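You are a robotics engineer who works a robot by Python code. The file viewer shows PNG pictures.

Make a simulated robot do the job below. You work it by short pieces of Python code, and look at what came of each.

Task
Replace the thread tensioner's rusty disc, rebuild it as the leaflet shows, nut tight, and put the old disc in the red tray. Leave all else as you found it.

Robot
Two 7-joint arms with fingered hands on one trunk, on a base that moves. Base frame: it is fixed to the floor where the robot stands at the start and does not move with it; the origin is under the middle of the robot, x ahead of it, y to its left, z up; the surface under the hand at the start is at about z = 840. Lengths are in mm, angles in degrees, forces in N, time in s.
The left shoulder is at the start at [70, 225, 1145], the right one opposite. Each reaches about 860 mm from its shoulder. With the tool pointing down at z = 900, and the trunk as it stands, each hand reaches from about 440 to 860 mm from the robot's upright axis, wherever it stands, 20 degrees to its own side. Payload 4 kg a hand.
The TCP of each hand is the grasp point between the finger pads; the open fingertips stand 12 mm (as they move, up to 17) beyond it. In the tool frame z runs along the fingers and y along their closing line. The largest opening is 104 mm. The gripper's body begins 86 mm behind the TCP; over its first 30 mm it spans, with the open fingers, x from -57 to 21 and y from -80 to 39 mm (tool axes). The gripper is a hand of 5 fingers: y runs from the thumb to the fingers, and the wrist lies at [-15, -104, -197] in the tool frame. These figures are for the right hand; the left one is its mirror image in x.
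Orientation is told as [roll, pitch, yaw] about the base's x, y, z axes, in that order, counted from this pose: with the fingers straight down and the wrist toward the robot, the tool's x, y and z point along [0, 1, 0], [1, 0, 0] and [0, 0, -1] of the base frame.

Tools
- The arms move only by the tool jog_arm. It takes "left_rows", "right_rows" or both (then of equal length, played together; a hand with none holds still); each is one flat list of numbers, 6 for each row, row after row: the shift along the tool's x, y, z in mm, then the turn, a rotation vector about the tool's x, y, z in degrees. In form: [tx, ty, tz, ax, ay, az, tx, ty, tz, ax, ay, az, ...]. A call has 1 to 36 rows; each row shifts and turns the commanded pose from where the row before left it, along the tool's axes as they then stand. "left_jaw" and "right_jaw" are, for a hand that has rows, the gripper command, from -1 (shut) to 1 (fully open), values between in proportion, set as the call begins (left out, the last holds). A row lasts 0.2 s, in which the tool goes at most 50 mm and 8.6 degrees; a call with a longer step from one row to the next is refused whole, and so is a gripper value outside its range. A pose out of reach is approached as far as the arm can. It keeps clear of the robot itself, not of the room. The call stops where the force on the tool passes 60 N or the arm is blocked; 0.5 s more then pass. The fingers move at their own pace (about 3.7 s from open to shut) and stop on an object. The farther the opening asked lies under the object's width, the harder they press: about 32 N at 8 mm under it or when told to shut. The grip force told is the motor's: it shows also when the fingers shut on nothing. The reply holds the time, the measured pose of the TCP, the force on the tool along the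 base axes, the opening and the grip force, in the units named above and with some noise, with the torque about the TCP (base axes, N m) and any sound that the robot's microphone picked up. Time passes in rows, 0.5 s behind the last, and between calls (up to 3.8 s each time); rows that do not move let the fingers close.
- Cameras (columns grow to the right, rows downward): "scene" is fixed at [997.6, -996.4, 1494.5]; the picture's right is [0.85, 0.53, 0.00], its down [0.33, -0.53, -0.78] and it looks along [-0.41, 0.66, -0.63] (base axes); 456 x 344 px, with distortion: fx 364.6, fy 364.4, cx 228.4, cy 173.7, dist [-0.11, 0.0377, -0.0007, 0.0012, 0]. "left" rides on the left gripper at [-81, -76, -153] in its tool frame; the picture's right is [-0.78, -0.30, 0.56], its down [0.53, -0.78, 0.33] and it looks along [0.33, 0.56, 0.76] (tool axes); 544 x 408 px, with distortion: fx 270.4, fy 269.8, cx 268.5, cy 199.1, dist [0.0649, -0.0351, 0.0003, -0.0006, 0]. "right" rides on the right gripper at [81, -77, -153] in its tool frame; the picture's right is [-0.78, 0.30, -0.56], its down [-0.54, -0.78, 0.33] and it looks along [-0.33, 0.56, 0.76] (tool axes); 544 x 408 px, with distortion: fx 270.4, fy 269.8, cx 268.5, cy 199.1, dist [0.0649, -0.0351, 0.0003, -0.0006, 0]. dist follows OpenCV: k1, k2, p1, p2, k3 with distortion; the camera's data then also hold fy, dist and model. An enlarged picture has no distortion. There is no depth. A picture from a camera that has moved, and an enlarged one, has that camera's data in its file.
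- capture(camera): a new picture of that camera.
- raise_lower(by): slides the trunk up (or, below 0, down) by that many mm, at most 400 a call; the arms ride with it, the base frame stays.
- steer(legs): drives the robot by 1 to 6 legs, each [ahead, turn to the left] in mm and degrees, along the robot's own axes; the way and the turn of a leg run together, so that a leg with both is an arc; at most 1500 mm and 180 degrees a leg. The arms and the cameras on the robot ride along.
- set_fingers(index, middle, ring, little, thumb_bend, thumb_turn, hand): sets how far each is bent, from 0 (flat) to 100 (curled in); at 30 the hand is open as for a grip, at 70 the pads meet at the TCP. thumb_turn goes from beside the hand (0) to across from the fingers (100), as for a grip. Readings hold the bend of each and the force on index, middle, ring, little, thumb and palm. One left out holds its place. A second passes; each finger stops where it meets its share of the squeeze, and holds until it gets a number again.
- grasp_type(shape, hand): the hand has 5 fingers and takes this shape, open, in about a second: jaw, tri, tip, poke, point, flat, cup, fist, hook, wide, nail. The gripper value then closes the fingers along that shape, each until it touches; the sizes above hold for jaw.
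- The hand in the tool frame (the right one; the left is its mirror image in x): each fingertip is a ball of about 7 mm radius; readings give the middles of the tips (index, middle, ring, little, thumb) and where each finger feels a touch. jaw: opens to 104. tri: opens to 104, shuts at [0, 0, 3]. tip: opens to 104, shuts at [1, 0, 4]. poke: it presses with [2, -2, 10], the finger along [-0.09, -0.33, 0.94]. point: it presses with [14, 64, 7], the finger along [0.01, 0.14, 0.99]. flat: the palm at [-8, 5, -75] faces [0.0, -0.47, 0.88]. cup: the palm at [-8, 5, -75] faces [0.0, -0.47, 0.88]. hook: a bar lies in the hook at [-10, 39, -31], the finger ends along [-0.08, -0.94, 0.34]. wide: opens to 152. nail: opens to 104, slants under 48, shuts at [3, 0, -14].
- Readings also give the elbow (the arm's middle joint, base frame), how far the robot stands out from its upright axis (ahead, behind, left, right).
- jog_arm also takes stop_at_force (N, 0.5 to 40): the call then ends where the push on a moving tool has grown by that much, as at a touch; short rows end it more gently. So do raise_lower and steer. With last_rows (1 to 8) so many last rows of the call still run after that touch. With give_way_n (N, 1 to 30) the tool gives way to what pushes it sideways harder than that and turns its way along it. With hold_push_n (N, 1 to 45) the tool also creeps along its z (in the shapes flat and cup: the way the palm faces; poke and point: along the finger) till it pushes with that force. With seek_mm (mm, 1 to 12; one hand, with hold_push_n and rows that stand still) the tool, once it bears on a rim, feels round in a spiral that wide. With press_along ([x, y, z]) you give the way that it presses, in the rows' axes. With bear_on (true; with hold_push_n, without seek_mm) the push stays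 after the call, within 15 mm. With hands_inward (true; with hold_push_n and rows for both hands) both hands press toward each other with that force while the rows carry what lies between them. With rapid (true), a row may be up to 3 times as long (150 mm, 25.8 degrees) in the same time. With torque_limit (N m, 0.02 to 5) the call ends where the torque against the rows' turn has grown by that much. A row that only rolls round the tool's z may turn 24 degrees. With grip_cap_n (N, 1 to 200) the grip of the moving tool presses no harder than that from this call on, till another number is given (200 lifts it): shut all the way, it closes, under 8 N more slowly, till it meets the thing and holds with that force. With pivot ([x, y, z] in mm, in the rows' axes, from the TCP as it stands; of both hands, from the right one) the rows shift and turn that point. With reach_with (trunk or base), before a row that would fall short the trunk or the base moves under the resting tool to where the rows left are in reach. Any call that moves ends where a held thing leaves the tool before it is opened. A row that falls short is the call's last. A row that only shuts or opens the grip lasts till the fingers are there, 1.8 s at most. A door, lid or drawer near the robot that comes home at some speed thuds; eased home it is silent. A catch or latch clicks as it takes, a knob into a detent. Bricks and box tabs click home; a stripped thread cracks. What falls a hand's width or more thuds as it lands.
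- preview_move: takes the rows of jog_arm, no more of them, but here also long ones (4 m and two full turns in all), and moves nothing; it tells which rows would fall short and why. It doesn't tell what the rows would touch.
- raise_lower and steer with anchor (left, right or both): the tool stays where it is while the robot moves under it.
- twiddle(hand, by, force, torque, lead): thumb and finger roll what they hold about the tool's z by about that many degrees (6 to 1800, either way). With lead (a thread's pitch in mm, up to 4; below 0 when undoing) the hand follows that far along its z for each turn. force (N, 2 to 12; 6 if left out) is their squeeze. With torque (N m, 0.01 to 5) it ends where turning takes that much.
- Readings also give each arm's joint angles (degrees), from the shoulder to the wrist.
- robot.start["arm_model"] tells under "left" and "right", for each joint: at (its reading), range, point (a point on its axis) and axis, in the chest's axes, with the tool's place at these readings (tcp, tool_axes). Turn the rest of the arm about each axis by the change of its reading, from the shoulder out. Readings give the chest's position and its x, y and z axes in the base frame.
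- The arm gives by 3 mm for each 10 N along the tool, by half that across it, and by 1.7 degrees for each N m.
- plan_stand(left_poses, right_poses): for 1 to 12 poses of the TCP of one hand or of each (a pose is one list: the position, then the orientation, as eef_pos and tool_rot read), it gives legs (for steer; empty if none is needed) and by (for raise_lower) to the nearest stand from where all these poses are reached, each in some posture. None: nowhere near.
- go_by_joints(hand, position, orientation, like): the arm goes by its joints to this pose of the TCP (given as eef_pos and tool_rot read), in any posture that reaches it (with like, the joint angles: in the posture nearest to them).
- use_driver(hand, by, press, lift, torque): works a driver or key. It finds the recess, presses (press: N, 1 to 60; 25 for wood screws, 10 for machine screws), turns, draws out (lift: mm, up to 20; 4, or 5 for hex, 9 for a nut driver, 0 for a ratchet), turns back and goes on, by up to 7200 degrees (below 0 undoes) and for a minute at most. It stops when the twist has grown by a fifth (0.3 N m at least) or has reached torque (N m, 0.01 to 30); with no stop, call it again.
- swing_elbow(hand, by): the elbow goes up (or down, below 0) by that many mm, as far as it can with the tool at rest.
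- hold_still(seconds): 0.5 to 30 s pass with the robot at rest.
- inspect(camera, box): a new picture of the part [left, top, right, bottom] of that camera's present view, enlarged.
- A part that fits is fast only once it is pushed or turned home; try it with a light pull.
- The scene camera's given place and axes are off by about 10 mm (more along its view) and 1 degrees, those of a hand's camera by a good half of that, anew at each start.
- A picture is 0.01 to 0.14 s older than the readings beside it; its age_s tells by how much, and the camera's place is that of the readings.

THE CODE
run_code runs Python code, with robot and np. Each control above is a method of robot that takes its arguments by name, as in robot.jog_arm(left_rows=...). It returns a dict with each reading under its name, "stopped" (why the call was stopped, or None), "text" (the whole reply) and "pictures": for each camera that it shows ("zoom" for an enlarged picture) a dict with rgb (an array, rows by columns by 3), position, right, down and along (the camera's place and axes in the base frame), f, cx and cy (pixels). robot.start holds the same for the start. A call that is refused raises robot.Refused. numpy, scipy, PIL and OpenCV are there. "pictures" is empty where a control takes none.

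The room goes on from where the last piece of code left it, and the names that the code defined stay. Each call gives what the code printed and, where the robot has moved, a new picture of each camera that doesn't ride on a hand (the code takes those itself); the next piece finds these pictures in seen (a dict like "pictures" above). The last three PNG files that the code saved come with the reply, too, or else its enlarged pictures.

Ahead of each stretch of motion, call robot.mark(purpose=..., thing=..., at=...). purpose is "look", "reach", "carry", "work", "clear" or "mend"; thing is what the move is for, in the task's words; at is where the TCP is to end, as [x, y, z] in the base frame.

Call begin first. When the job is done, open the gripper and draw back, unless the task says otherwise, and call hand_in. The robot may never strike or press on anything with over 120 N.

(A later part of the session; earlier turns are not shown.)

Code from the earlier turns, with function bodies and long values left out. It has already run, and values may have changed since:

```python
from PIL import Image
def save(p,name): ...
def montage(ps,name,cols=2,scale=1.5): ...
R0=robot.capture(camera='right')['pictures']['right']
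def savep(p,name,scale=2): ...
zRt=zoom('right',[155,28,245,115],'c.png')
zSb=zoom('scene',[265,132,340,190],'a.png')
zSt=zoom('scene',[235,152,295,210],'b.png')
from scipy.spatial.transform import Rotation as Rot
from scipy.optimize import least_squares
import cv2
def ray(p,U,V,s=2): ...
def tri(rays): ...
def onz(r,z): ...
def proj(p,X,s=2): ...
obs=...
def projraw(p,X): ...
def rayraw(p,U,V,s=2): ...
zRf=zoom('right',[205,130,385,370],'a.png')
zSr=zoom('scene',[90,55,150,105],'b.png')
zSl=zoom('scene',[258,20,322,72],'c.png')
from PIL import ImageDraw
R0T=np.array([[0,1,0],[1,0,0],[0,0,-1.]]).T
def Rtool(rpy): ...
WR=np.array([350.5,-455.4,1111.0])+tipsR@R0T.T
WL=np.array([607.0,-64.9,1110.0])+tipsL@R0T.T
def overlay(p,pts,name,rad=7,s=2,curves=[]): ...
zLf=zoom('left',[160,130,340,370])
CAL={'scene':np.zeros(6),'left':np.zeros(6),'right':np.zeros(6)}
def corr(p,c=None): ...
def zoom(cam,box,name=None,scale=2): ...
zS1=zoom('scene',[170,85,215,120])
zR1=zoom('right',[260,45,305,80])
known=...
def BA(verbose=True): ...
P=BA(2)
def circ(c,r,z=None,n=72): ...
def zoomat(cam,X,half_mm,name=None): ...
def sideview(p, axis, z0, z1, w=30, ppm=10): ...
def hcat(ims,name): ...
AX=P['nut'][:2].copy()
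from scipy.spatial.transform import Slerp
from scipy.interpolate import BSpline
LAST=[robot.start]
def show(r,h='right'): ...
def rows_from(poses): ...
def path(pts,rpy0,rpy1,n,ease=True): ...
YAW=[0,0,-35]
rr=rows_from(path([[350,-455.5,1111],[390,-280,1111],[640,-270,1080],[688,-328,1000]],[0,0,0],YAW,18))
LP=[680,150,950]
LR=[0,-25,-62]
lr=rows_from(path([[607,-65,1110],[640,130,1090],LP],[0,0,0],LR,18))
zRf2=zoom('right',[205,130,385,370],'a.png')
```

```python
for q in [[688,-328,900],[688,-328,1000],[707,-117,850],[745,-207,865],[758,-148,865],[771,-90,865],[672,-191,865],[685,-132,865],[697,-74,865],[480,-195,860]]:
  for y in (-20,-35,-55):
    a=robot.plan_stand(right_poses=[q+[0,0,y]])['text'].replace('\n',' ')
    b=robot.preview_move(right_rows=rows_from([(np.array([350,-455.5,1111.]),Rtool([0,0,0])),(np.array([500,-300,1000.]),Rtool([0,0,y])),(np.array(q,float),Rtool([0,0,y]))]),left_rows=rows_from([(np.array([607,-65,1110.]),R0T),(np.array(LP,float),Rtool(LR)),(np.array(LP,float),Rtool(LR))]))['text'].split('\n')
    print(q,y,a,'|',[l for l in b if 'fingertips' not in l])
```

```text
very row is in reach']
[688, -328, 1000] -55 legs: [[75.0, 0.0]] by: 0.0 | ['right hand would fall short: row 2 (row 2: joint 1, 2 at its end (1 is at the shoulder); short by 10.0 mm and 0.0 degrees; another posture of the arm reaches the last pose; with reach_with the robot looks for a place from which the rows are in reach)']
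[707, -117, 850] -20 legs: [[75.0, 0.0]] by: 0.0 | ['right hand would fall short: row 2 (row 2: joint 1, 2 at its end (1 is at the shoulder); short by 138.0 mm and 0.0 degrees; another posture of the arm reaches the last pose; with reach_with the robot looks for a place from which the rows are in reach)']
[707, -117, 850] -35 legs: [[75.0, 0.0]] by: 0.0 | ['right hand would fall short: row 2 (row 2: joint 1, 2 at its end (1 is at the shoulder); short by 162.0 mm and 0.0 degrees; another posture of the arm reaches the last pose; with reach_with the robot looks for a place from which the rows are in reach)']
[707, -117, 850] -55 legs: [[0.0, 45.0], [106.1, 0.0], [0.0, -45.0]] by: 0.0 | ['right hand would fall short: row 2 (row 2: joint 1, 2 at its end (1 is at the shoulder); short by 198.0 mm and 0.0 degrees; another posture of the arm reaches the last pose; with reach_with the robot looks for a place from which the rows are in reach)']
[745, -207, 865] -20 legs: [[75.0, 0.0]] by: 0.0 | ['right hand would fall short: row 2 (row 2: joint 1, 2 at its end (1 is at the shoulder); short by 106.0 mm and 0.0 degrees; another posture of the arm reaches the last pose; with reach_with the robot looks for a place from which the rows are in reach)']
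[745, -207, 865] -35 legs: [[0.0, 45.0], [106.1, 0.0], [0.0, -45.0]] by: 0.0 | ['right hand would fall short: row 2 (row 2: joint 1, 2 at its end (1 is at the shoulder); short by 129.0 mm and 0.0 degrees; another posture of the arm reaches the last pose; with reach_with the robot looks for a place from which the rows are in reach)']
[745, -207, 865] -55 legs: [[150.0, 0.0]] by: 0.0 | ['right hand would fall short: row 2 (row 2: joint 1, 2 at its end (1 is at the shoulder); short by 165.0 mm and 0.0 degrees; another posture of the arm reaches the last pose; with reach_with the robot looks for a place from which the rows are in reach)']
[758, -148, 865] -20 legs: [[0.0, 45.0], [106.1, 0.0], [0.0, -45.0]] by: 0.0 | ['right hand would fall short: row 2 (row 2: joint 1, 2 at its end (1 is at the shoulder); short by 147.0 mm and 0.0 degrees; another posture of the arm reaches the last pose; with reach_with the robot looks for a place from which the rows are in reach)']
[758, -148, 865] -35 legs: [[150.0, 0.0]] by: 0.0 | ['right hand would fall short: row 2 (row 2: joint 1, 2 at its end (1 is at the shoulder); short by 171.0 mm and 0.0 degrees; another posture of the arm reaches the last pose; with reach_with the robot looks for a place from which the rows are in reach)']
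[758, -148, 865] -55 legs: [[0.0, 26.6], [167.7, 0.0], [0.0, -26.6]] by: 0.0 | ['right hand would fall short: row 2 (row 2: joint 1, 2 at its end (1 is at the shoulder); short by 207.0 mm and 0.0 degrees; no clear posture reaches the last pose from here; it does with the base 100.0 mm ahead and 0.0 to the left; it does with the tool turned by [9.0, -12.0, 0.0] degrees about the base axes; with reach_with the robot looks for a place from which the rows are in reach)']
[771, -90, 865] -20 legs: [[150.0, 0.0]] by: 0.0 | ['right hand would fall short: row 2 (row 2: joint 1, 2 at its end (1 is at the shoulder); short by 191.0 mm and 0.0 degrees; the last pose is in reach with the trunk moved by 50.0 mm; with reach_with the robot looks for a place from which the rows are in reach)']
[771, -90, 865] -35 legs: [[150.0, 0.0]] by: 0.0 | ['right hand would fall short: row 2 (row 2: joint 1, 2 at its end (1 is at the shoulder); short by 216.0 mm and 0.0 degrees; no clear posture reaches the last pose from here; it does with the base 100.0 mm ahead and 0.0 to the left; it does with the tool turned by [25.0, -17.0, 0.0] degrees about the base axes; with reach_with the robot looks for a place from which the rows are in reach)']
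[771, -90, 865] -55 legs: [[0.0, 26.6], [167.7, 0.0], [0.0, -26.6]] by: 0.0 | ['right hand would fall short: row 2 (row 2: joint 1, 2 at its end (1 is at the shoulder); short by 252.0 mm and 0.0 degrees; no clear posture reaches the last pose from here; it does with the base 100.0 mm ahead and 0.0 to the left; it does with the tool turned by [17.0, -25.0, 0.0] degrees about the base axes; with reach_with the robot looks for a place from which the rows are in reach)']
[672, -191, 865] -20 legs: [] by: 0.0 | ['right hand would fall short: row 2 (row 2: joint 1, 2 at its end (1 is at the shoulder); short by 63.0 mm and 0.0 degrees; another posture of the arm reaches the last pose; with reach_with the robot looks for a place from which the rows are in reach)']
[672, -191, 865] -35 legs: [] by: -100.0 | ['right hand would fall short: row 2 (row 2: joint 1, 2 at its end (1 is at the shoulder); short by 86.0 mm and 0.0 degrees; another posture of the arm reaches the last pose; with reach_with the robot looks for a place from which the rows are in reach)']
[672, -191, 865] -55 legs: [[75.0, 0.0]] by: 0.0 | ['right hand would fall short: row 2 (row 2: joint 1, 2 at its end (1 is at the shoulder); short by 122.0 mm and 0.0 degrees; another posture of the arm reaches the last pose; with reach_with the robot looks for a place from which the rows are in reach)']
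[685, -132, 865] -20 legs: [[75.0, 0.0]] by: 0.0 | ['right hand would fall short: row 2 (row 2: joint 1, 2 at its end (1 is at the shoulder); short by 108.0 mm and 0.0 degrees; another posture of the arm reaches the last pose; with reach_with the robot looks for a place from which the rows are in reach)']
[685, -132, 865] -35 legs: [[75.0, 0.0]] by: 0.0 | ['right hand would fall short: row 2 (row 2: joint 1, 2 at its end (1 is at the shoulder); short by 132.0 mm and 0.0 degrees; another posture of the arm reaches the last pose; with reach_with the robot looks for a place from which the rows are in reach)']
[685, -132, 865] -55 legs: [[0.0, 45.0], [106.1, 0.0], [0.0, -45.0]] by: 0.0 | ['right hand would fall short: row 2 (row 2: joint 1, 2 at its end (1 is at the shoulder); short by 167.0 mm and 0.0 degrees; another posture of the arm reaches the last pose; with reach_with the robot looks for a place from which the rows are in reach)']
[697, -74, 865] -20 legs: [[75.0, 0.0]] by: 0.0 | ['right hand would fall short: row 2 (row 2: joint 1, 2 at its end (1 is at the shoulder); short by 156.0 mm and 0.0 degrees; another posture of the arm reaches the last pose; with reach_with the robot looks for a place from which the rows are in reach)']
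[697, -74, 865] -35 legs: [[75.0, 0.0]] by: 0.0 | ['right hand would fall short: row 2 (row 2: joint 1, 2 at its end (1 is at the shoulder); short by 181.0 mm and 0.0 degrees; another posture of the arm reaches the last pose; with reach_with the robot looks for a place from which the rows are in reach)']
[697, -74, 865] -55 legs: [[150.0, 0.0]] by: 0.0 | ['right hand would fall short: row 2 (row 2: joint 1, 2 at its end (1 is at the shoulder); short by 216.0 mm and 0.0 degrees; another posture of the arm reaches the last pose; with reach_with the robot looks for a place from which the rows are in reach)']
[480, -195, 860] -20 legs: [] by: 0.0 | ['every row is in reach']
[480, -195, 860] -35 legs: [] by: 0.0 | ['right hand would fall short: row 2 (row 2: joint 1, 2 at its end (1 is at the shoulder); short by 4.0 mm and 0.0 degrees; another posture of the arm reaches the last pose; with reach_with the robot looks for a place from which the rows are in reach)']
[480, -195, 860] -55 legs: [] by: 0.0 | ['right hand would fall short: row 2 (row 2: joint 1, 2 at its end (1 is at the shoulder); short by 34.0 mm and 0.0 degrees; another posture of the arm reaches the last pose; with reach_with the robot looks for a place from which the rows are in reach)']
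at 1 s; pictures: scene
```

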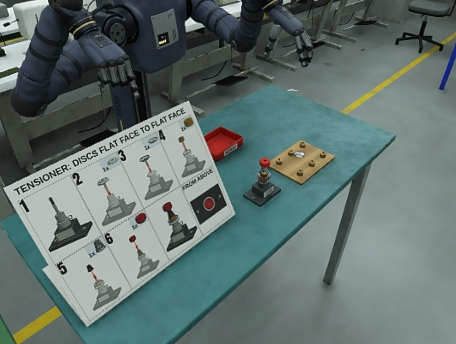

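```python
AM=robot.start['arm_model']
def fk(h,q,chest=np.array([0.2,0.2,1144.5])):
    m=AM[h]; R=np.eye(3); t=np.zeros(3); pts=[]
    for i in range(7):
        p=np.array(m['point'][i]); a=np.array(m['axis'][i]); pts.append(R@p+t+chest)
        Ri=Rot.from_rotvec(a/np.linalg.norm(a)*(q[i]-m['at'][i]),degrees=True).as_matrix()
        t=t+R@(p-Ri@p); R=R@Ri
    return R@np.array(m['tcp'])+t+chest,R@np.array(m['tool_axes']).T,np.array(pts)
def ik(h,p,rpy,q0,chest=np.array([0.2,0.2,1144.5]),ez=None):
    Rt=Rtool(rpy) if len(np.shape(rpy))==1 else rpy; rg=np.array(AM[h]['range'])
    def f(q):
        a,R,pts=fk(h,q,chest)
        return np.r_[a-p,5*Rot.from_matrix(R@Rt.T).as_rotvec(degrees=True),0.01*(q-q0),0 if ez is None else .2*(pts[3][2]-ez)]
    s=least_squares(f,np.clip(q0,rg[:,0]+1,rg[:,1]-1),bounds=(rg[:,0],rg[:,1])); return s.x,np.linalg.norm(s.fun[:6])
for p in [[688,-328,1000],[688,-328,900],[707,-117,850],[745,-207,865],[672,-191,865],[480,-195,860]]:
  for y in (-20,-35):
    q,e=ik('right',np.array(p),[0,0,y],np.array([55,15,0,60,0,-80,0.]))
    print(p,y,q.round(0),round(e,1),fk('right',q)[2][3].round(0))
def prev(poses):
    rr=rows_from(poses); n=len(rr)//6
    lr=rows_from([(np.array([607,-65,1110.]),R0T)]+[(np.array(LP,float),Rtool(LR))]*n)
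    return [l for l in robot.preview_move(right_rows=rr,left_rows=lr)['text'].split('\n') if 'fingertips' not in l]
for y in (-15,-25,-35):
    Y=[0,0,y]
    ps=path([[350,-455.5,1111],[390,-280,1111],[640,-270,1080],[688,-328,1000]],[0,0,0],Y,18)
    print(y,prev(ps+[(np.array(p,float),Rtool(Y)) for p in [[688,-328,900],[688,-328,970],[672,-191,865],[745,-207,865],[707,-117,850]]]))
print('table edge',onz(rayraw(corr(dict(R0,cam='right')),0,583),838),onz(rayraw(corr(dict(R0,cam='right')),335,815),838))
```

```text
[688, -328, 1000] -20 [  58.   10.    2.   78.   -3. -100.   10.] 0.0 [ 356. -282.  989.]
[688, -328, 1000] -35 [  59.    7.    0.   76.  -14. -102.   23.] 0.0 [ 361. -267.  993.]
[688, -328, 900] -20 [ 47.   9.   3.  78.  -3. -89.  12.] 0.0 [ 321. -279.  936.]
[688, -328, 900] -35 [ 48.   6.   1.  76. -14. -91.  26.] 0.0 [ 327. -262.  940.]
[707, -117, 850] -20 [ 47.  -9. -11.  66. -18. -83.  32.] 0.0 [ 322. -170.  938.]
[707, -117, 850] -35 [ 50. -11. -12.  61. -26. -87.  48.] 0.0 [ 330. -157.  952.]
[745, -207, 865] -20 [ 54.  -2.  -5.  58. -12. -78.  24.] 0.0 [ 348. -214.  966.]
[745, -207, 865] -35 [ 56.  -4.  -7.  53. -20. -82.  41.] 0.0 [ 355. -202.  978.]
[672, -191, 865] -20 [ 41.  -3.  -7.  82. -14. -90.  23.] 0.0 [ 301. -208.  909.]
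[672, -191, 865] -35 [ 43.  -5.  -8.  79. -24. -93.  37.] 0.0 [ 308. -192.  917.]
[480, -195, 860] -20 [  14.   -1.  -10.  127.  -17. -107.   20.] 0.0 [ 170. -216.  830.]
[480, -195, 860] -35 [  15.   -5.  -13.  124.  -30. -110.   30.] 0.0 [ 176. -193.  833.]
-15 ['right hand would fall short: row 21, 22, 23 (row 21: joint 1, 2 at its end (1 is at the shoulder); short by 86.0 mm and 0.0 degrees; another posture of the arm reaches the last pose; with reach_with the robot looks for a place from which the rows are in reach)']
-25 ['right hand would fall short: row 21, 22, 23 (row 21: joint 1, 2 at its end (1 is at the shoulder); short by 106.0 mm and 0.0 degrees; another posture of the arm reaches the last pose; with reach_with the robot looks for a place from which the rows are in reach)']
-35 ['right hand would fall short: row 19, 21, 22, 23 (row 19: joint 1, 2 at its end (1 is at the shoulder); short by 18.0 mm and 0.0 degrees; another posture of the arm reaches the last pose; with reach_with the robot looks for a place from which the rows are in reach)']
table edge [ 271.42 -313.45  838.  ] [ 222.89 -540.53  838.  ]
at 1 s; pictures: scene
```

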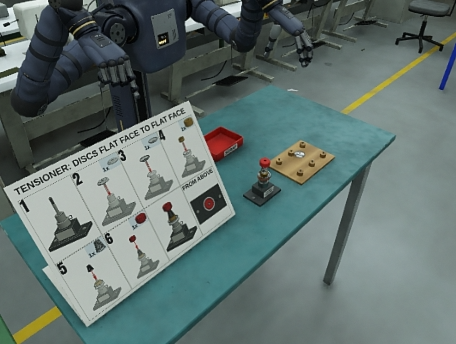

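```python
for y in (-20,-30):
  Y=[0,0,y]
  for via in ([[380,-400,1000],[480,-260,990],[640,-280,1000]],[[360,-440,990],[430,-270,960],[600,-270,1000]],[[400,-330,1010],[600,-270,1000]],[[420,-330,950],[600,-270,1000]]):
    ps=path([[350,-455.5,1111]]+via+[[688,-328,1000]],[0,0,0],Y,20)
    print(y,via,prev(ps+[(np.array(p,float),Rtool(Y)) for p in [[688,-328,900],[688,-328,970],[672,-191,865],[745,-207,865],[707,-117,850],[688,-328,970],[480,-195,920],[480,-195,860],[707,-117,900]]]))
```

```text
-20 [[380, -400, 1000], [480, -260, 990], [640, -280, 1000]] ['every row is in reach']
-20 [[360, -440, 990], [430, -270, 960], [600, -270, 1000]] ['every row is in reach']
-20 [[400, -330, 1010], [600, -270, 1000]] ['every row is in reach']
-20 [[420, -330, 950], [600, -270, 1000]] ['every row is in reach']
-30 [[380, -400, 1000], [480, -260, 990], [640, -280, 1000]] ['every row is in reach']
-30 [[360, -440, 990], [430, -270, 960], [600, -270, 1000]] ['every row is in reach']
-30 [[400, -330, 1010], [600, -270, 1000]] ['right hand would fall short: row 21, 23, 24, 25, 26, 29 (row 21: joint 1, 2 at its end (1 is at the shoulder); short by 5.0 mm and 0.0 degrees; another posture of the arm reaches the last pose; with reach_with the robot looks for a place from which the rows are in reach)']
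-30 [[420, -330, 950], [600, -270, 1000]] ['every row is in reach']
at 1 s; pictures: scene
```

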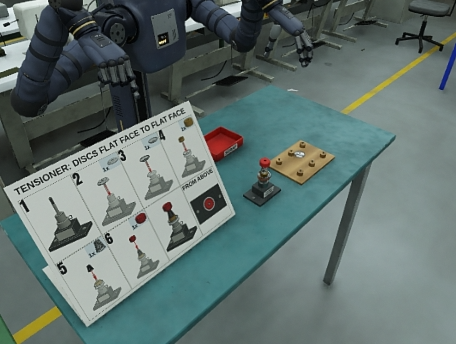

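```python
YAW=[0,0,-30]
def jaw(mm): return float(np.clip(mm/52-1,-1,1))
ps=path([[350,-455.5,1111],[365,-425,1000],[440,-275,960],[575,-262,985]],[0,0,0],YAW,16)
print(prev(ps+[(np.array(p,float),Rtool(YAW)) for p in [[688,-328,985],[688,-328,900],[688,-328,970],[672,-191,865],[745,-207,865],[707,-117,850],[688,-328,970],[480,-195,920],[480,-195,860],[707,-117,900]]]))
rr=rows_from(ps); lr=rows_from(path([[607,-65,1110],[640,130,1090],LP],[0,0,0],LR,16))
pv=robot.preview_move(left_rows=lr,right_rows=rr)['text']; print(pv)
assert pv.startswith('every')
robot.mark(purpose='reach',thing='nut',at=[688,-328,948])
r=robot.jog_arm(left_rows=lr,right_rows=rr,right_jaw=jaw(42)); show(r); print(r['right_joint angles'],r['chest position'],r['left_eef_pos'],r['left_tool_rot'])
CMD=np.array([575,-262,985.])
def cap(cam,name=None):
    p=robot.capture(camera=cam)['pictures'][cam]; p['cam']=cam
    if name: savep(p,name)
    return p
L1=cap('left','a.png'); R1=cap('right','b.png')
```

```text
['every row is in reach']
every row is in reach
left fingertips at the last pose, as now bent (base frame): [[700.0, 100.0, 972.0], [716.0, 107.0, 971.0], [730.0, 115.0, 975.0], [738.0, 132.0, 991.0], [655.0, 197.0, 923.0]]
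right fingertips at the last pose, as now bent (base frame): [[627.0, -290.0, 983.0], [568.0, -268.0, 1028.0], [557.0, -279.0, 1037.0], [550.0, -288.0, 1042.0], [525.0, -232.0, 984.0]]
t 4.8 stopped: None
  eef_pos [576.7, -262.6, 984.9]
  tool_rot [0.0, 0.0, -29.9]
  contact_force [0.1, 0.4, 0.5]
  moment [-0.02, -0.01, 0.01]
  finger_gap 42.5
  gripper_force 0.0
  finger forces [0.0, 0.0, 0.0, 0.0, 0.1, 0.1]
  fingertips [[0.0, 28.0, 4.2], [-8.0, -3.7, -46.6], [-25.5, -7.1, -54.7], [-35.9, -7.5, -62.5], [0.0, -29.3, 3.2]]
  elbow [274.9, -427.1, 1303.3]
  | left joints allow a turn about the tool's z of: [50.0, -140.0]
  | right joints allow a turn about the tool's z of: [40.0, -140.0]
[-48.7, 140.2, 41.7, 107.8, 74.7, -63.7, 97.3] [1.0, -0.6, 1144.4] [680.0, 149.4, 949.0] [-0.1, -24.7, -61.9]
at 5 s; pictures: scene, a.png, b.png
```

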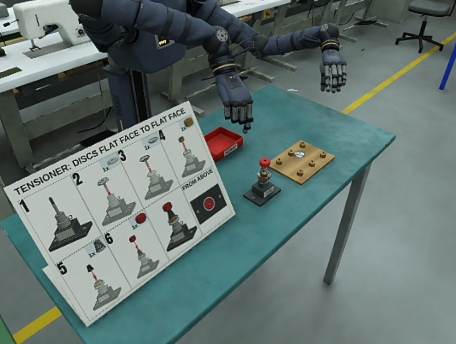

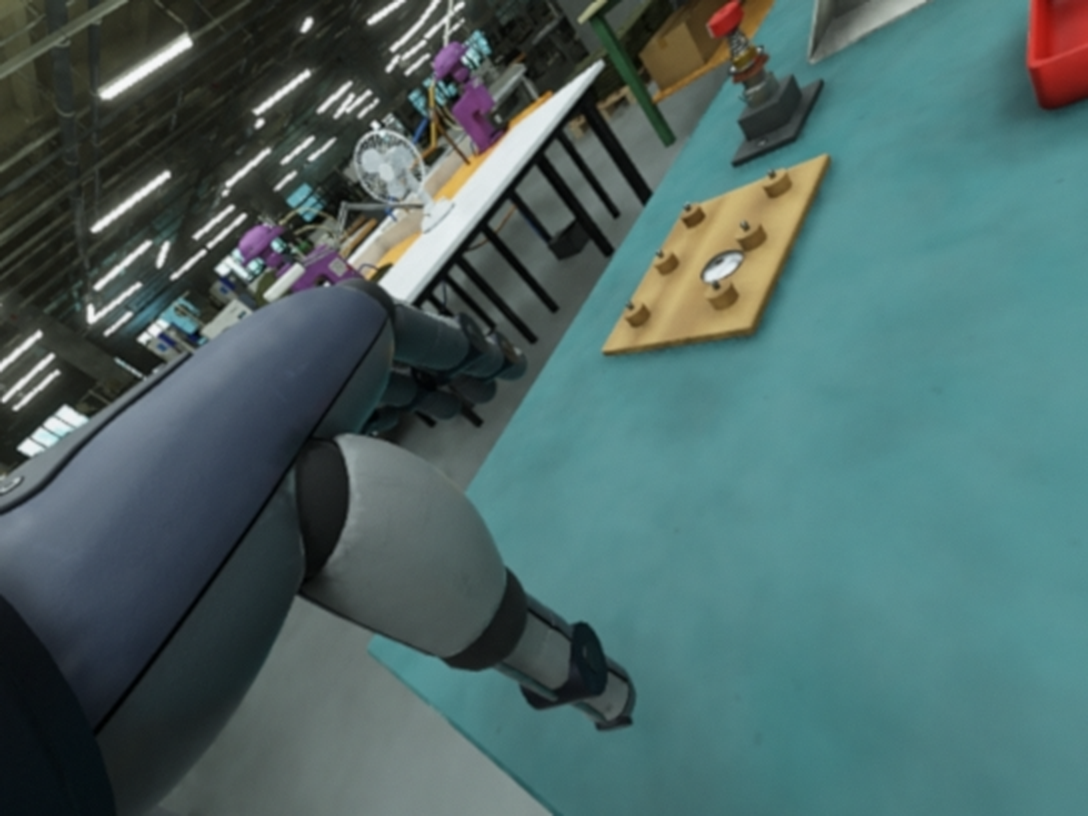

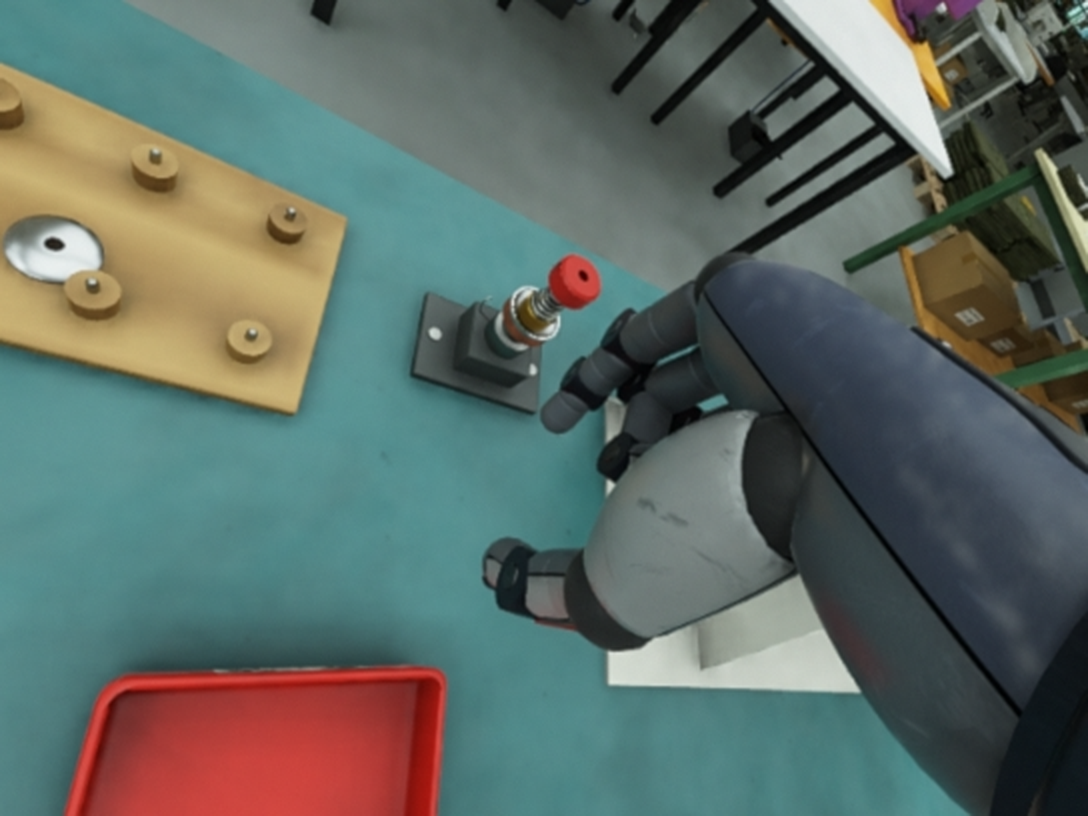

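```python
def prevR(pts,rpy=None,start=None):
    rpy=YAW if rpy is None else rpy
    poses=[(CMD,Rtool(YAW))]+[(np.array(p,float),Rtool(rpy)) for p in pts]
    return [l for l in robot.preview_move(right_rows=rows_from(poses))['text'].split('\n') if 'fingertips' not in l]
TEST=[[688,-328,985],[688,-328,900],[688,-328,970],[672,-191,865],[745,-207,865],[707,-117,850],[688,-328,970],[480,-195,920],[480,-195,860],[707,-117,900]]
print(prevR(TEST))
z1a=zoom('right',[0,60,180,215],'a.png'); z1b=zoom('right',[195,120,315,212],'b.png'); z1c=zoom('left',[290,0,430,185],'c.png')
```

```text
['right hand would fall short: row 2, 4, 5, 6, 7, 10 (row 2: joint 1, 2 at its end (1 is at the shoulder); short by 5.0 mm and 0.0 degrees; another posture of the arm reaches the last pose; with reach_with the robot looks for a place from which the rows are in reach)']
at 5 s; pictures: scene, a.png, b.png, c.png
```

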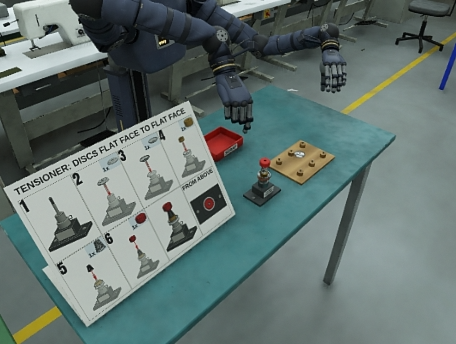

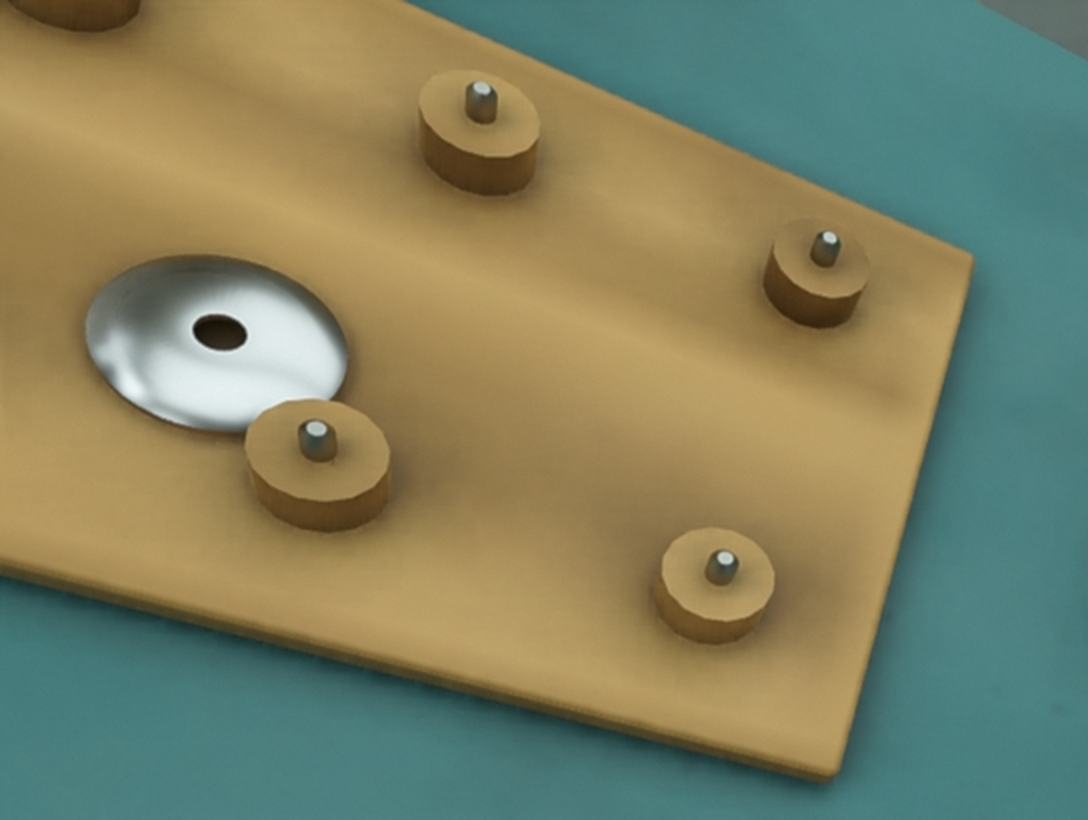

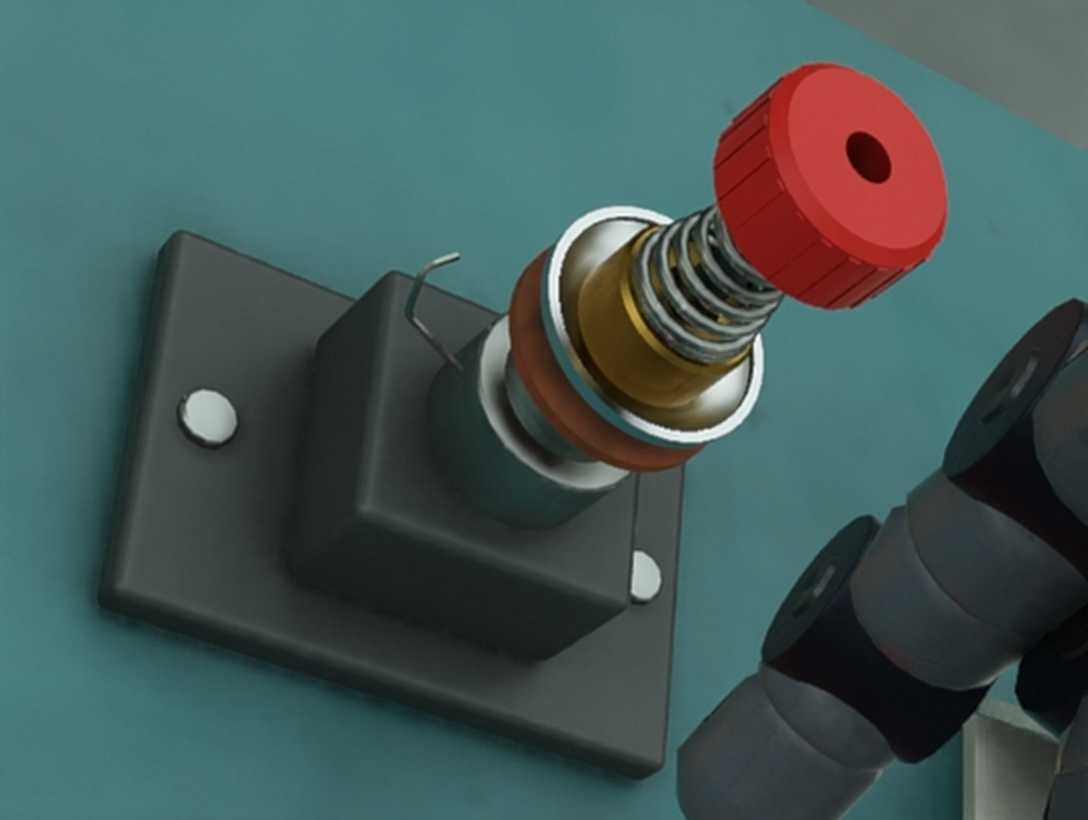

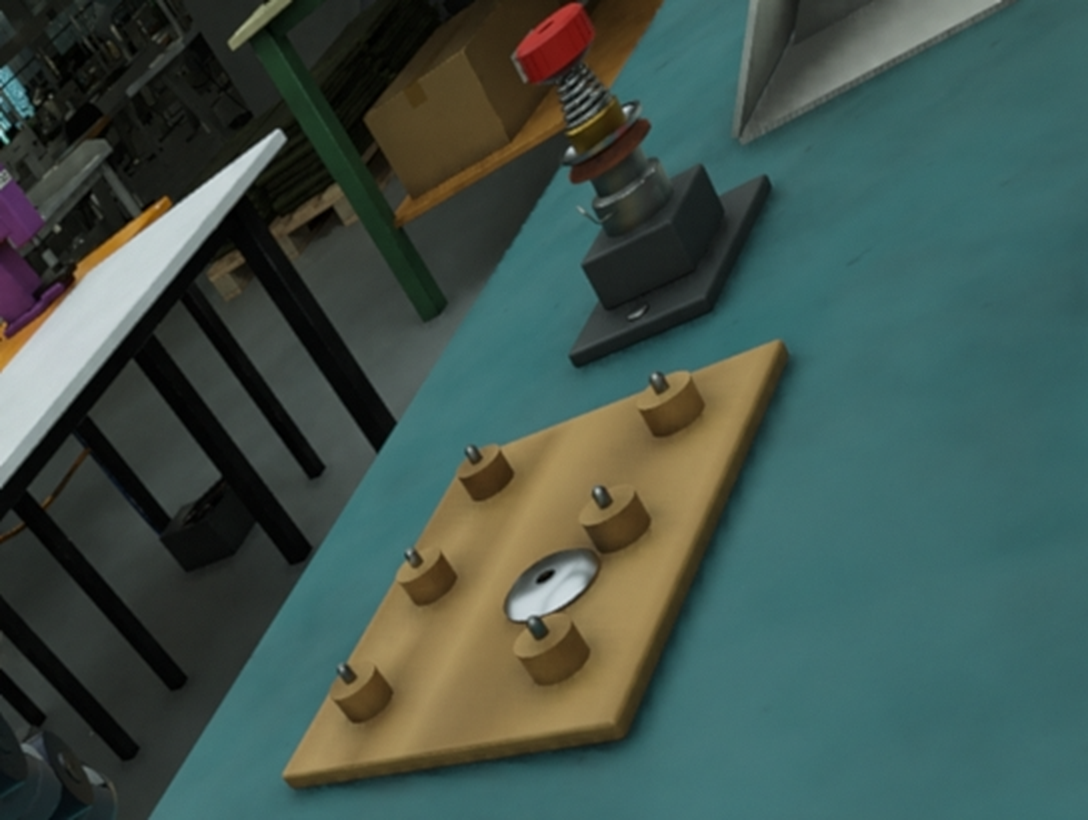

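```python
for k,a in dict(pFM=(z1a,482,88),pFR=(z1a,830,238),pNM=(z1a,316,428),pNR=(z1a,725,558),disc=(z1a,220,332),nut=(z1b,868.5,157),scrL=(z1b,210,416)).items(): obs[k].append(a)
for k,a in dict(pNR=(z1c,656,374),pNM=(z1c,599,487),pNL=(z1c,533,618),pFR=(z1c,470,447),pFM=(z1c,409,550),pFL=(z1c,342,664),disc=(z1c,545,576)).items(): obs[k].append(a)
P=BA(1)
la=np.array([521.5,-405.7,1105]); lb=np.array([676,-437,840.]); ld=np.array([-0.212,-0.977,0])*425
LEAF=np.array([la+(lb-la)*a+ld*b for a in np.linspace(0,1,16) for b in np.linspace(0,1,22)])
from scipy.spatial import cKDTree
TL=cKDTree(LEAF); TT=cKDTree([[688,-328,z] for z in range(840,941,10)])
def clear(q):
    p,R,J=fk('right',q)
    S=[(J[3]+(J[5]-J[3])*t,55) for t in np.linspace(0,1,7)]+[(p+R@np.array(v),r) for v,r in [([0,28,0],12),([0,-28,0],12),([-20,5,-60],50),([-15,-30,-120],50),([81,-77,-153],40)]]
    C=np.array([s[0] for s in S]); rr=np.array([s[1] for s in S])
    return (TL.query(C)[0]-rr).min(),(TT.query(C)[0]-rr-17).min(),p
q0=np.array(LAST[0]['right_joint angles'])
print(fk('right',q0)[0])
for tgt in ([688,-328,1000],[660,-290,1000],[620,-240,1000],[575,-200,985]):
  for ez in (980,1010,1050):
    q1,e=ik('right',np.array(tgt),YAW,np.array([55,25,20,70,10,-90,20.]),ez=ez)
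    c=[clear(q0+(q1-q0)*t) for t in np.linspace(0,1,21)]
    Pp=np.array([x[2] for x in c]); d=np.array(tgt)-CMD; u=np.clip((Pp-CMD)@d/(d@d),0,1)
    print(tgt,ez,q1.round(0),round(e,1),'leaf',round(min(x[0] for x in c)),'tens',round(min(x[1] for x in c)),'dev',np.linalg.norm(Pp-CMD-np.outer(u,d),axis=1).max().round(),Pp[10].round())
```

```text
{'scene': array([-9.59, -0.64,  2.83,  0.12,  0.43,  0.08]), 'left': array([-2.12,  3.98,  4.25,  0.79, -0.  , -0.29]), 'right': array([-0.19,  4.38,  7.51, -0.63,  0.  , -0.86])} cost 26.04093874329387
('left', np.float64(530.4), np.float64(-147.4), np.float64(1262.2)) [ 0.26  0.12  0.14 -0.    0.01  0.02]
('left', np.float64(547.2), np.float64(227.4), np.float64(1054.3)) [-0.15 -0.08 -0.14  0.01 -0.01 -0.03]
('right', np.float64(272.6), np.float64(-374.0), np.float64(1263.3)) [ 0.1   0.14  0.21 -0.02  0.02 -0.01]
('right', np.float64(548.7), np.float64(-154.2), np.float64(1137.0)) [-0.13 -0.21 -0.24  0.01 -0.01  0.01]
pNR [ 672.15 -192.72  866.38]
pNM [ 684.86 -134.06  866.51]
pNL [697.68 -75.38 866.42]
pFR [ 745.46 -208.95  866.43]
pFM [ 758.27 -150.17  866.5 ]
pFL [771.08 -91.64 866.45]
disc [ 707.21 -118.89  853.01]
nut [ 688.28 -329.34  951.51]
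scrR [ 680.41 -364.71  849.32]
scrL [ 695.96 -294.38  849.35]
cFR [ 765.21 -243.15  846.6 ]
cNR [ 639.88 -215.92  846.54]
cFL [803.3  -68.59 846.68]
cNL [678.03 -41.15 846.8 ]
blkNR [ 665.23 -346.12  870.93]
blkFR [ 702.98 -354.    870.63]
blkNL [ 674.34 -305.22  870.83]
leaf [ 521.72 -406.09 1105.15]
[ 576.12 -262.26  986.61]
[688, -328, 1000] 980 [  58.    6.    4.   77.  -14. -100.   16.] 0.5 leaf -49 tens 35 dev 442.0 [ 469. -710. 1038.]
[688, -328, 1000] 1010 [  61.   22.  -18.   77.   10. -101.   34.] 0.0 leaf -41 tens 33 dev 406.0 [ 478. -675. 1016.]
[688, -328, 1000] 1050 [ 67.  33. -38.  77.  28. -97.  46.] 0.0 leaf -46 tens 30 dev 386.0 [ 480. -654. 1001.]
[660, -290, 1000] 980 [  56.   14.  -12.   86.    0. -108.   30.] 0.0 leaf -44 tens 16 dev 410.0 [ 472. -660. 1003.]
[660, -290, 1000] 1010 [  60.   26.  -27.   86.   17. -106.   44.] 0.0 leaf -43 tens 15 dev 389.0 [ 474. -638.  995.]
[660, -290, 1000] 1050 [  67.   35.  -43.   86.   31. -101.   54.] 0.0 leaf -48 tens 13 dev 376.0 [ 475. -623.  988.]
[620, -240, 1000] 980 [  56.   21.  -26.   97.   12. -115.   46.] 0.6 leaf -37 tens 34 dev 370.0 [ 464. -612.  975.]
[620, -240, 1000] 1010 [  60.   27.  -35.   97.   22. -113.   55.] 0.0 leaf -38 tens 37 dev 360.0 [ 464. -600.  973.]
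[620, -240, 1000] 1050 [  68.   35.  -48.   97.   34. -108.   64.] 0.0 leaf -40 tens 40 dev 350.0 [ 465. -588.  970.]
[575, -200, 985] 980 [  62.   32.  -46.  107.   30. -115.   70.] 3.8 leaf -46 tens 77 dev 331.0 [ 453. -561.  952.]
[575, -200, 985] 1010 [  63.   32.  -47.  107.   32. -115.   71.] 1.5 leaf -45 tens 78 dev 331.0 [ 452. -560.  951.]
[575, -200, 985] 1050 [  68.   35.  -54.  107.   37. -112.   76.] 0.0 leaf -43 tens 79 dev 326.0 [ 452. -554.  951.]
at 5 s; pictures: none, as the robot has not moved
```

```python
from scipy.optimize import minimize
AX=P['nut'][:2].copy()
tgt=np.array([AX[0],AX[1],995.])
q1,e=ik('right',tgt,YAW,np.array([58,15,-10,75,0,-98,25.]),ez=995); print(q1,e)
rg=np.array(AM['right']['range'])
def ev(qm,n=9):
    Q=[q0+(qm-q0)*t for t in np.linspace(0,1,n)]+[qm+(q1-qm)*t for t in np.linspace(0,1,n)[1:]]
    c=[clear(q) for q in Q]; Pp=np.array([x[2] for x in c])
    ang=np.array([Rot.from_matrix(fk('right',q)[1]@Rtool(YAW).T).magnitude() for q in Q])
    return np.array([x[0] for x in c]),np.array([x[1] for x in c]),Pp,np.degrees(ang)
def cost(qm):
    a,b,Pp,ang=ev(qm,6)
    return np.linalg.norm(np.diff(Pp,axis=0),axis=1).sum()+1.5*np.sqrt((ang**2).mean())+.2*(np.clip(55-a,0,None)**2).sum()+.2*(np.clip(965-Pp[:,2],0,None)**2).sum()
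s=minimize(cost,np.array([5,80,0,130,70,-95,70.]),method='L-BFGS-B',bounds=[(a+8,b-8) for a,b in rg],options=dict(maxiter=40))
qm=s.x; a,b,Pp,ang=ev(qm); print(qm,s.fun); print(np.c_[Pp,a,b,ang].round())
pm,Rm,J=fk('right',qm); om=Rot.from_matrix(Rm@R0T.T).as_euler('xyz',degrees=True); print(pm,om,J[3],J[5])
```

```text
[  58.44   16.03   -9.53   76.78    1.02 -101.04   26.86] 0.0003660181916490722
[ 40.16 128.36 -30.05 136.   156.    -1.28 -29.28] 850.8282537808882
[[ 576. -262.  987.   81.   83.    0.]
 [ 544. -274. 1007.   66.  112.   11.]
 [ 515. -282. 1029.   54.  145.   20.]
 [ 490. -285. 1052.   50.  178.   29.]
 [ 471. -284. 1077.   58.  209.   37.]
 [ 458. -283. 1105.   74.  240.   44.]
 [ 450. -284. 1135.   94.  270.   52.]
 [ 445. -291. 1166.  115.  300.   58.]
 [ 440. -303. 1194.  135.  328.   64.]
 [ 460. -297. 1195.  126.  313.   72.]
 [ 493. -311. 1186.  101.  283.   75.]
 [ 539. -337. 1172.   63.  244.   72.]
 [ 591. -366. 1151.   53.  204.   64.]
 [ 640. -389. 1121.   62.  165.   52.]
 [ 675. -395. 1081.   45.  122.   36.]
 [ 693. -376. 1036.   15.   72.   18.]
 [ 688. -329.  995.   56.   32.    0.]]
[ 439.55 -303.12 1193.73] [  7.13 -42.37  15.61] [ -43.87 -489.39 1306.36] [ 250.03 -396.91 1266.5 ]
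at 5 s; pictures: none, as the robot has not moved
```

```python
best=[]
for p in ([400,-330,950],[400,-280,950],[420,-370,950],[380,-330,930],[400,-400,950],[420,-300,930]):
  for y in (10,-10,-30):
    for ez in (1200,1130,1080,1030):
      for j1 in (-20,20):
        q,e=ik('right',np.array(p),[0,0,y],np.array([j1,80,0,130,70,-95,70.]),ez=ez)
        if e>1: continue
        a,b,Pp,ang=ev(q); best.append((round(a.min()),round(b.min()),round(Pp[:,2].min()),round(np.linalg.norm(np.diff(Pp,axis=0),axis=1).sum()),round(ang.max()),p,y,ez,q.round()))
best.sort(key=lambda x:-x[0])
for x in best[:25]: print(x)
```

```text
(-19, 32, 860, 868, 40, [380, -330, 930], 10, 1130, array([-66.,  79.,  64., 141.,  64., -61.,  37.]))
(-20, 32, 921, 804, 23, [420, -300, 930], -30, 1030, array([  36.,   64.,  -34.,  140.,   41., -107.,   81.]))
(-20, 32, 921, 804, 23, [420, -300, 930], -30, 1030, array([  36.,   64.,  -34.,  140.,   41., -107.,   81.]))
(-21, 32, 867, 871, 40, [400, -330, 950], 10, 1130, array([-65.,  83.,  67., 138.,  69., -62.,  37.]))
(-22, 32, 849, 870, 40, [420, -370, 950], 10, 1130, array([-66.,  82.,  68., 130.,  73., -60.,  27.]))
(-22, 32, 928, 733, 20, [420, -300, 930], -10, 1030, array([ 20.,  68., -16., 140.,  47., -91.,  60.]))
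(-22, 32, 928, 733, 20, [420, -300, 930], -10, 1030, array([ 20.,  68., -16., 140.,  47., -91.,  60.]))
(-22, 32, 921, 866, 26, [420, -300, 930], -30, 1080, array([  53.,   71.,  -54.,  140.,   46., -101.,   89.]))
(-22, 32, 921, 866, 26, [420, -300, 930], -30, 1080, array([  53.,   71.,  -54.,  140.,   46., -101.,   89.]))
(-24, 32, 949, 758, 19, [400, -330, 950], -30, 1080, array([  33.,   76.,  -28.,  143.,   50., -100.,   82.]))
(-24, 32, 949, 758, 19, [400, -330, 950], -30, 1080, array([  33.,   76.,  -28.,  143.,   50., -100.,   82.]))
(-24, 32, 836, 875, 40, [400, -400, 950], 10, 1130, array([-66.,  76.,  70., 129.,  77., -61.,  18.]))
(-24, 32, 848, 887, 20, [400, -400, 950], -10, 1130, array([-66.,  78.,  69., 135.,  62., -69.,  47.]))
(-24, 32, 848, 887, 20, [400, -400, 950], -10, 1130, array([-66.,  78.,  69., 135.,  62., -69.,  47.]))
(-25, 32, 946, 916, 25, [400, -330, 950], -30, 1130, array([ 69.,  82., -67., 143.,  53., -93.,  88.]))
(-25, 32, 930, 1164, 49, [380, -330, 930], 10, 1130, array([ 103.,  100., -106.,  141.,   65.,  -59.,   38.]))
(-25, 32, 865, 878, 30, [400, -400, 950], -30, 1130, array([-62.,  84.,  64., 138.,  54., -82.,  74.]))
(-25, 32, 900, 921, 37, [420, -300, 930], -30, 1200, array([-59., 110.,  51., 140.,  53., -83., 103.]))
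(-26, 32, 864, 880, 30, [400, -400, 950], -30, 1130, array([-62.,  84.,  64., 138.,  54., -82.,  74.]))
(-27, 32, 950, 731, 40, [400, -330, 950], 10, 1200, array([ 30., 101., -34., 138.,  69., -50.,  42.]))
(-27, 32, 949, 1134, 48, [420, -370, 950], 10, 1130, array([ 110.,   98., -108.,  130.,   74.,  -59.,   27.]))
(-27, 32, 930, 765, 20, [420, -300, 930], -10, 1080, array([ 32.,  76., -32., 140.,  49., -84.,  66.]))
(-27, 32, 930, 765, 20, [420, -300, 930], -10, 1080, array([ 32.,  76., -32., 140.,  49., -84.,  66.]))
(-28, 32, 883, 930, 36, [400, -330, 950], -30, 1130, array([-66.,  97.,  66., 143.,  54., -88.,  92.]))
(-28, 32, 950, 792, 40, [400, -280, 950], 10, 1130, array([ 41.,  86., -39., 142.,  63., -67.,  49.]))
at 5 s; pictures: none, as the robot has not moved
```

```python
best=[]
for p in ([400,-280,930],[420,-300,930],[400,-220,930],[430,-230,930],[400,-160,930],[440,-160,930],[380,-260,950]):
  for y in (10,-10,-30):
    for ez in (1080,1030,980,930):
        q,e=ik('right',np.array(p),[0,0,y],np.array([25,55,-25,135,40,-95,60.]),ez=ez)
        if e>1: continue
        c=[clear(q0+(q-q0)*t) for t in np.linspace(0,1,15)]
        Pp=np.array([x[2] for x in c]); d=np.array(p)-CMD; u=np.clip((Pp-CMD)@d/(d@d),0,1)
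        best.append((round(min(x[0] for x in c)),round(np.linalg.norm(Pp-CMD-np.outer(u,d),axis=1).max()),round(Pp[:,2].min()),p,y,ez,q.round()))
best.sort(key=lambda x:-x[0])
for x in best[:45]: print(x)
```

```text
(-11, 133, 930, [400, -280, 930], 10, 1080, array([ 10.,  78., -10., 142.,  58., -72.,  45.]))
(-11, 137, 928, [400, -280, 930], 10, 1030, array([  6.,  69.,  -2., 142.,  56., -81.,  40.]))
(-17, 148, 926, [400, -280, 930], 10, 980, array([  6.,  59.,   2., 142.,  54., -89.,  34.]))
(-17, 133, 930, [420, -300, 930], 10, 1030, array([  6.,  69.,  -1., 137.,  58., -79.,  35.]))
(-18, 127, 930, [420, -300, 930], 10, 1080, array([  9.,  78.,  -8., 137.,  60., -70.,  40.]))
(-21, 162, 923, [400, -280, 930], 10, 930, array([  8.,  48.,   6., 142.,  51., -99.,  27.]))
(-23, 144, 928, [420, -300, 930], 10, 980, array([  7.,  59.,   4., 137.,  56., -87.,  29.]))
(-25, 222, 906, [430, -230, 930], 10, 930, array([  23.,   44.,  -13.,  139.,   44., -102.,   34.]))
(-26, 215, 913, [430, -230, 930], 10, 980, array([ 28.,  55., -22., 139.,  48., -93.,  42.]))
(-27, 175, 921, [420, -300, 930], -10, 930, array([  14.,   47.,   -1.,  140.,   38., -107.,   43.]))
(-28, 165, 925, [420, -300, 930], -10, 980, array([ 15.,  58.,  -8., 140.,  43., -99.,  52.]))
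(-28, 195, 921, [420, -300, 930], -30, 1030, array([  36.,   64.,  -34.,  140.,   41., -107.,   81.]))
(-28, 194, 918, [420, -300, 930], -30, 980, array([  27.,   55.,  -22.,  140.,   35., -114.,   72.]))
(-29, 159, 925, [420, -300, 930], 10, 930, array([  9.,  48.,   8., 137.,  51., -97.,  22.]))
(-29, 162, 927, [420, -300, 930], -10, 1030, array([ 20.,  68., -16., 140.,  47., -91.,  60.]))
(-29, 216, 918, [430, -230, 930], 10, 1030, array([ 37.,  64., -35., 139.,  51., -85.,  49.]))
(-31, 241, 904, [430, -230, 930], -10, 980, array([  36.,   51.,  -33.,  140.,   38., -107.,   64.]))
(-32, 262, 896, [400, -220, 930], -30, 1080, array([  70.,   55.,  -73.,  144.,   48., -113.,  106.]))
(-32, 280, 876, [440, -160, 930], -10, 980, array([  49.,   40.,  -49.,  137.,   34., -114.,   73.]))
(-33, 172, 929, [420, -300, 930], -10, 1080, array([ 32.,  76., -32., 140.,  49., -84.,  66.]))
(-33, 243, 909, [430, -230, 930], -10, 1030, array([  47.,   59.,  -46.,  140.,   43., -100.,   72.]))
(-33, 247, 897, [430, -230, 930], -10, 930, array([  28.,   41.,  -22.,  140.,   31., -114.,   53.]))
(-34, 229, 921, [430, -230, 930], 10, 1080, array([ 54.,  70., -54., 139.,  53., -77.,  55.]))
(-35, 206, 921, [420, -300, 930], -30, 1080, array([  53.,   71.,  -54.,  140.,   46., -101.,   89.]))
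(-35, 277, 883, [440, -160, 930], -10, 1030, array([  60.,   45.,  -61.,  137.,   41., -108.,   82.]))
(-35, 291, 871, [440, -160, 930], -30, 1080, array([  75.,   41.,  -78.,  133.,   48., -115.,  110.]))
(-36, 255, 889, [440, -160, 930], 10, 980, array([ 43.,  45., -42., 137.,  42., -99.,  53.]))
(-36, 262, 880, [440, -160, 930], 10, 930, array([  35.,   36.,  -30.,  137.,   36., -107.,   43.]))
(-37, 270, 897, [430, -230, 930], -30, 1080, array([  69.,   56.,  -71.,  138.,   46., -109.,  100.]))
(-37, 268, 896, [430, -230, 930], -30, 1030, array([  56.,   53.,  -57.,  138.,   41., -115.,   94.]))
(-38, 254, 896, [440, -160, 930], 10, 1030, array([ 55.,  52., -55., 137.,  46., -92.,  60.]))
(-39, 275, 887, [440, -160, 930], -10, 1080, array([  72.,   49.,  -75.,  137.,   46., -101.,   89.]))
(-41, 252, 911, [430, -230, 930], -10, 1080, array([ 63.,  64., -65., 140.,  47., -93.,  79.]))
(-43, 257, 902, [440, -160, 930], 10, 1080, array([ 69.,  56., -71., 137.,  49., -85.,  67.]))
at 5 s; pictures: none, as the robot has not moved
```

```python
YA=[0,0,-20]
def f(x):
    q=np.array([0,90,*x[:5]]); a,R,_=fk('right',q)
    return np.r_[a-[x[5],-350,940],5*Rot.from_matrix(R@Rtool(YA).T).as_rotvec(degrees=True)]
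s=least_squares(f,[0,135,60,-80,70,400]); print(s.x,s.cost)
A=np.array([s.x[5],-350,940.])
rr=rows_from(path([CMD,[440,-275,965],A],YAW,YA,9))
pv=robot.preview_move(right_rows=rr)['text']; print(pv)
assert pv.startswith('every')
robot.mark(purpose='mend',thing='arm posture for reaching the nut',at=list(map(float,A)))
r=robot.jog_arm(right_rows=rr); show(r); print(r['right_joint angles'],r['chest position']); CMD=A.copy()
r=robot.swing_elbow(hand='right',by=float(980-r['right_elbow'][2])); show(r); print(r['right_joint angles'],r['chest position'])
```

```text
[ -1.82 140.4   53.09 -77.42  74.84 406.09] 3.581495955418968e-26
every row is in reach
right fingertips at the last pose, as now bent (base frame): [[434.0, -359.0, 937.0], [400.0, -357.0, 988.0], [392.0, -371.0, 996.0], [388.0, -381.0, 1003.0], [380.0, -340.0, 938.0]]
t 7.1 stopped: None
  eef_pos [409.3, -350.3, 940.4]
  tool_rot [0.2, -0.1, -20.2]
  contact_force [0.2, -0.1, -0.4]
  moment [-0.02, 0.01, 0.0]
  finger_gap 42.5
  gripper_force 0.1
  finger forces [0.0, 0.1, 0.0, 0.0, 0.1, 0.0]
  fingertips [[0.0, 28.0, 4.2], [-8.0, -3.7, -46.6], [-25.5, -7.1, -54.7], [-35.9, -7.5, -62.5], [0.0, -29.3, 3.2]]
  elbow [91.2, -554.0, 1148.7]
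  | right joints allow a turn about the tool's z of: [110.0, -240.0]
[-21.2, 91.1, 19.1, 140.3, 53.2, -76.7, 75.9] [0.8, -0.4, 1144.3]
t 8.2 stopped: None
  eef_pos [409.3, -350.4, 940.4]
  tool_rot [0.1, -0.1, -20.2]
  contact_force [-0.1, 0.5, -0.2]
  moment [0.0, 0.01, 0.0]
  finger_gap 42.5
  gripper_force 0.1
  finger forces [0.0, 0.1, 0.0, 0.0, 0.1, 0.0]
  fingertips [[0.0, 28.0, 4.2], [-8.0, -3.7, -46.6], [-25.5, -7.1, -54.7], [-35.9, -7.5, -62.5], [0.0, -29.3, 3.2]]
  elbow [95.6, -556.3, 1150.9]
  | right hand out of reach, approached as far as the arm can: row 1
[-21.3, 91.3, 19.1, 140.3, 53.3, -76.6, 76.0] [0.8, -0.4, 1144.3]
at 8 s; pictures: scene
```

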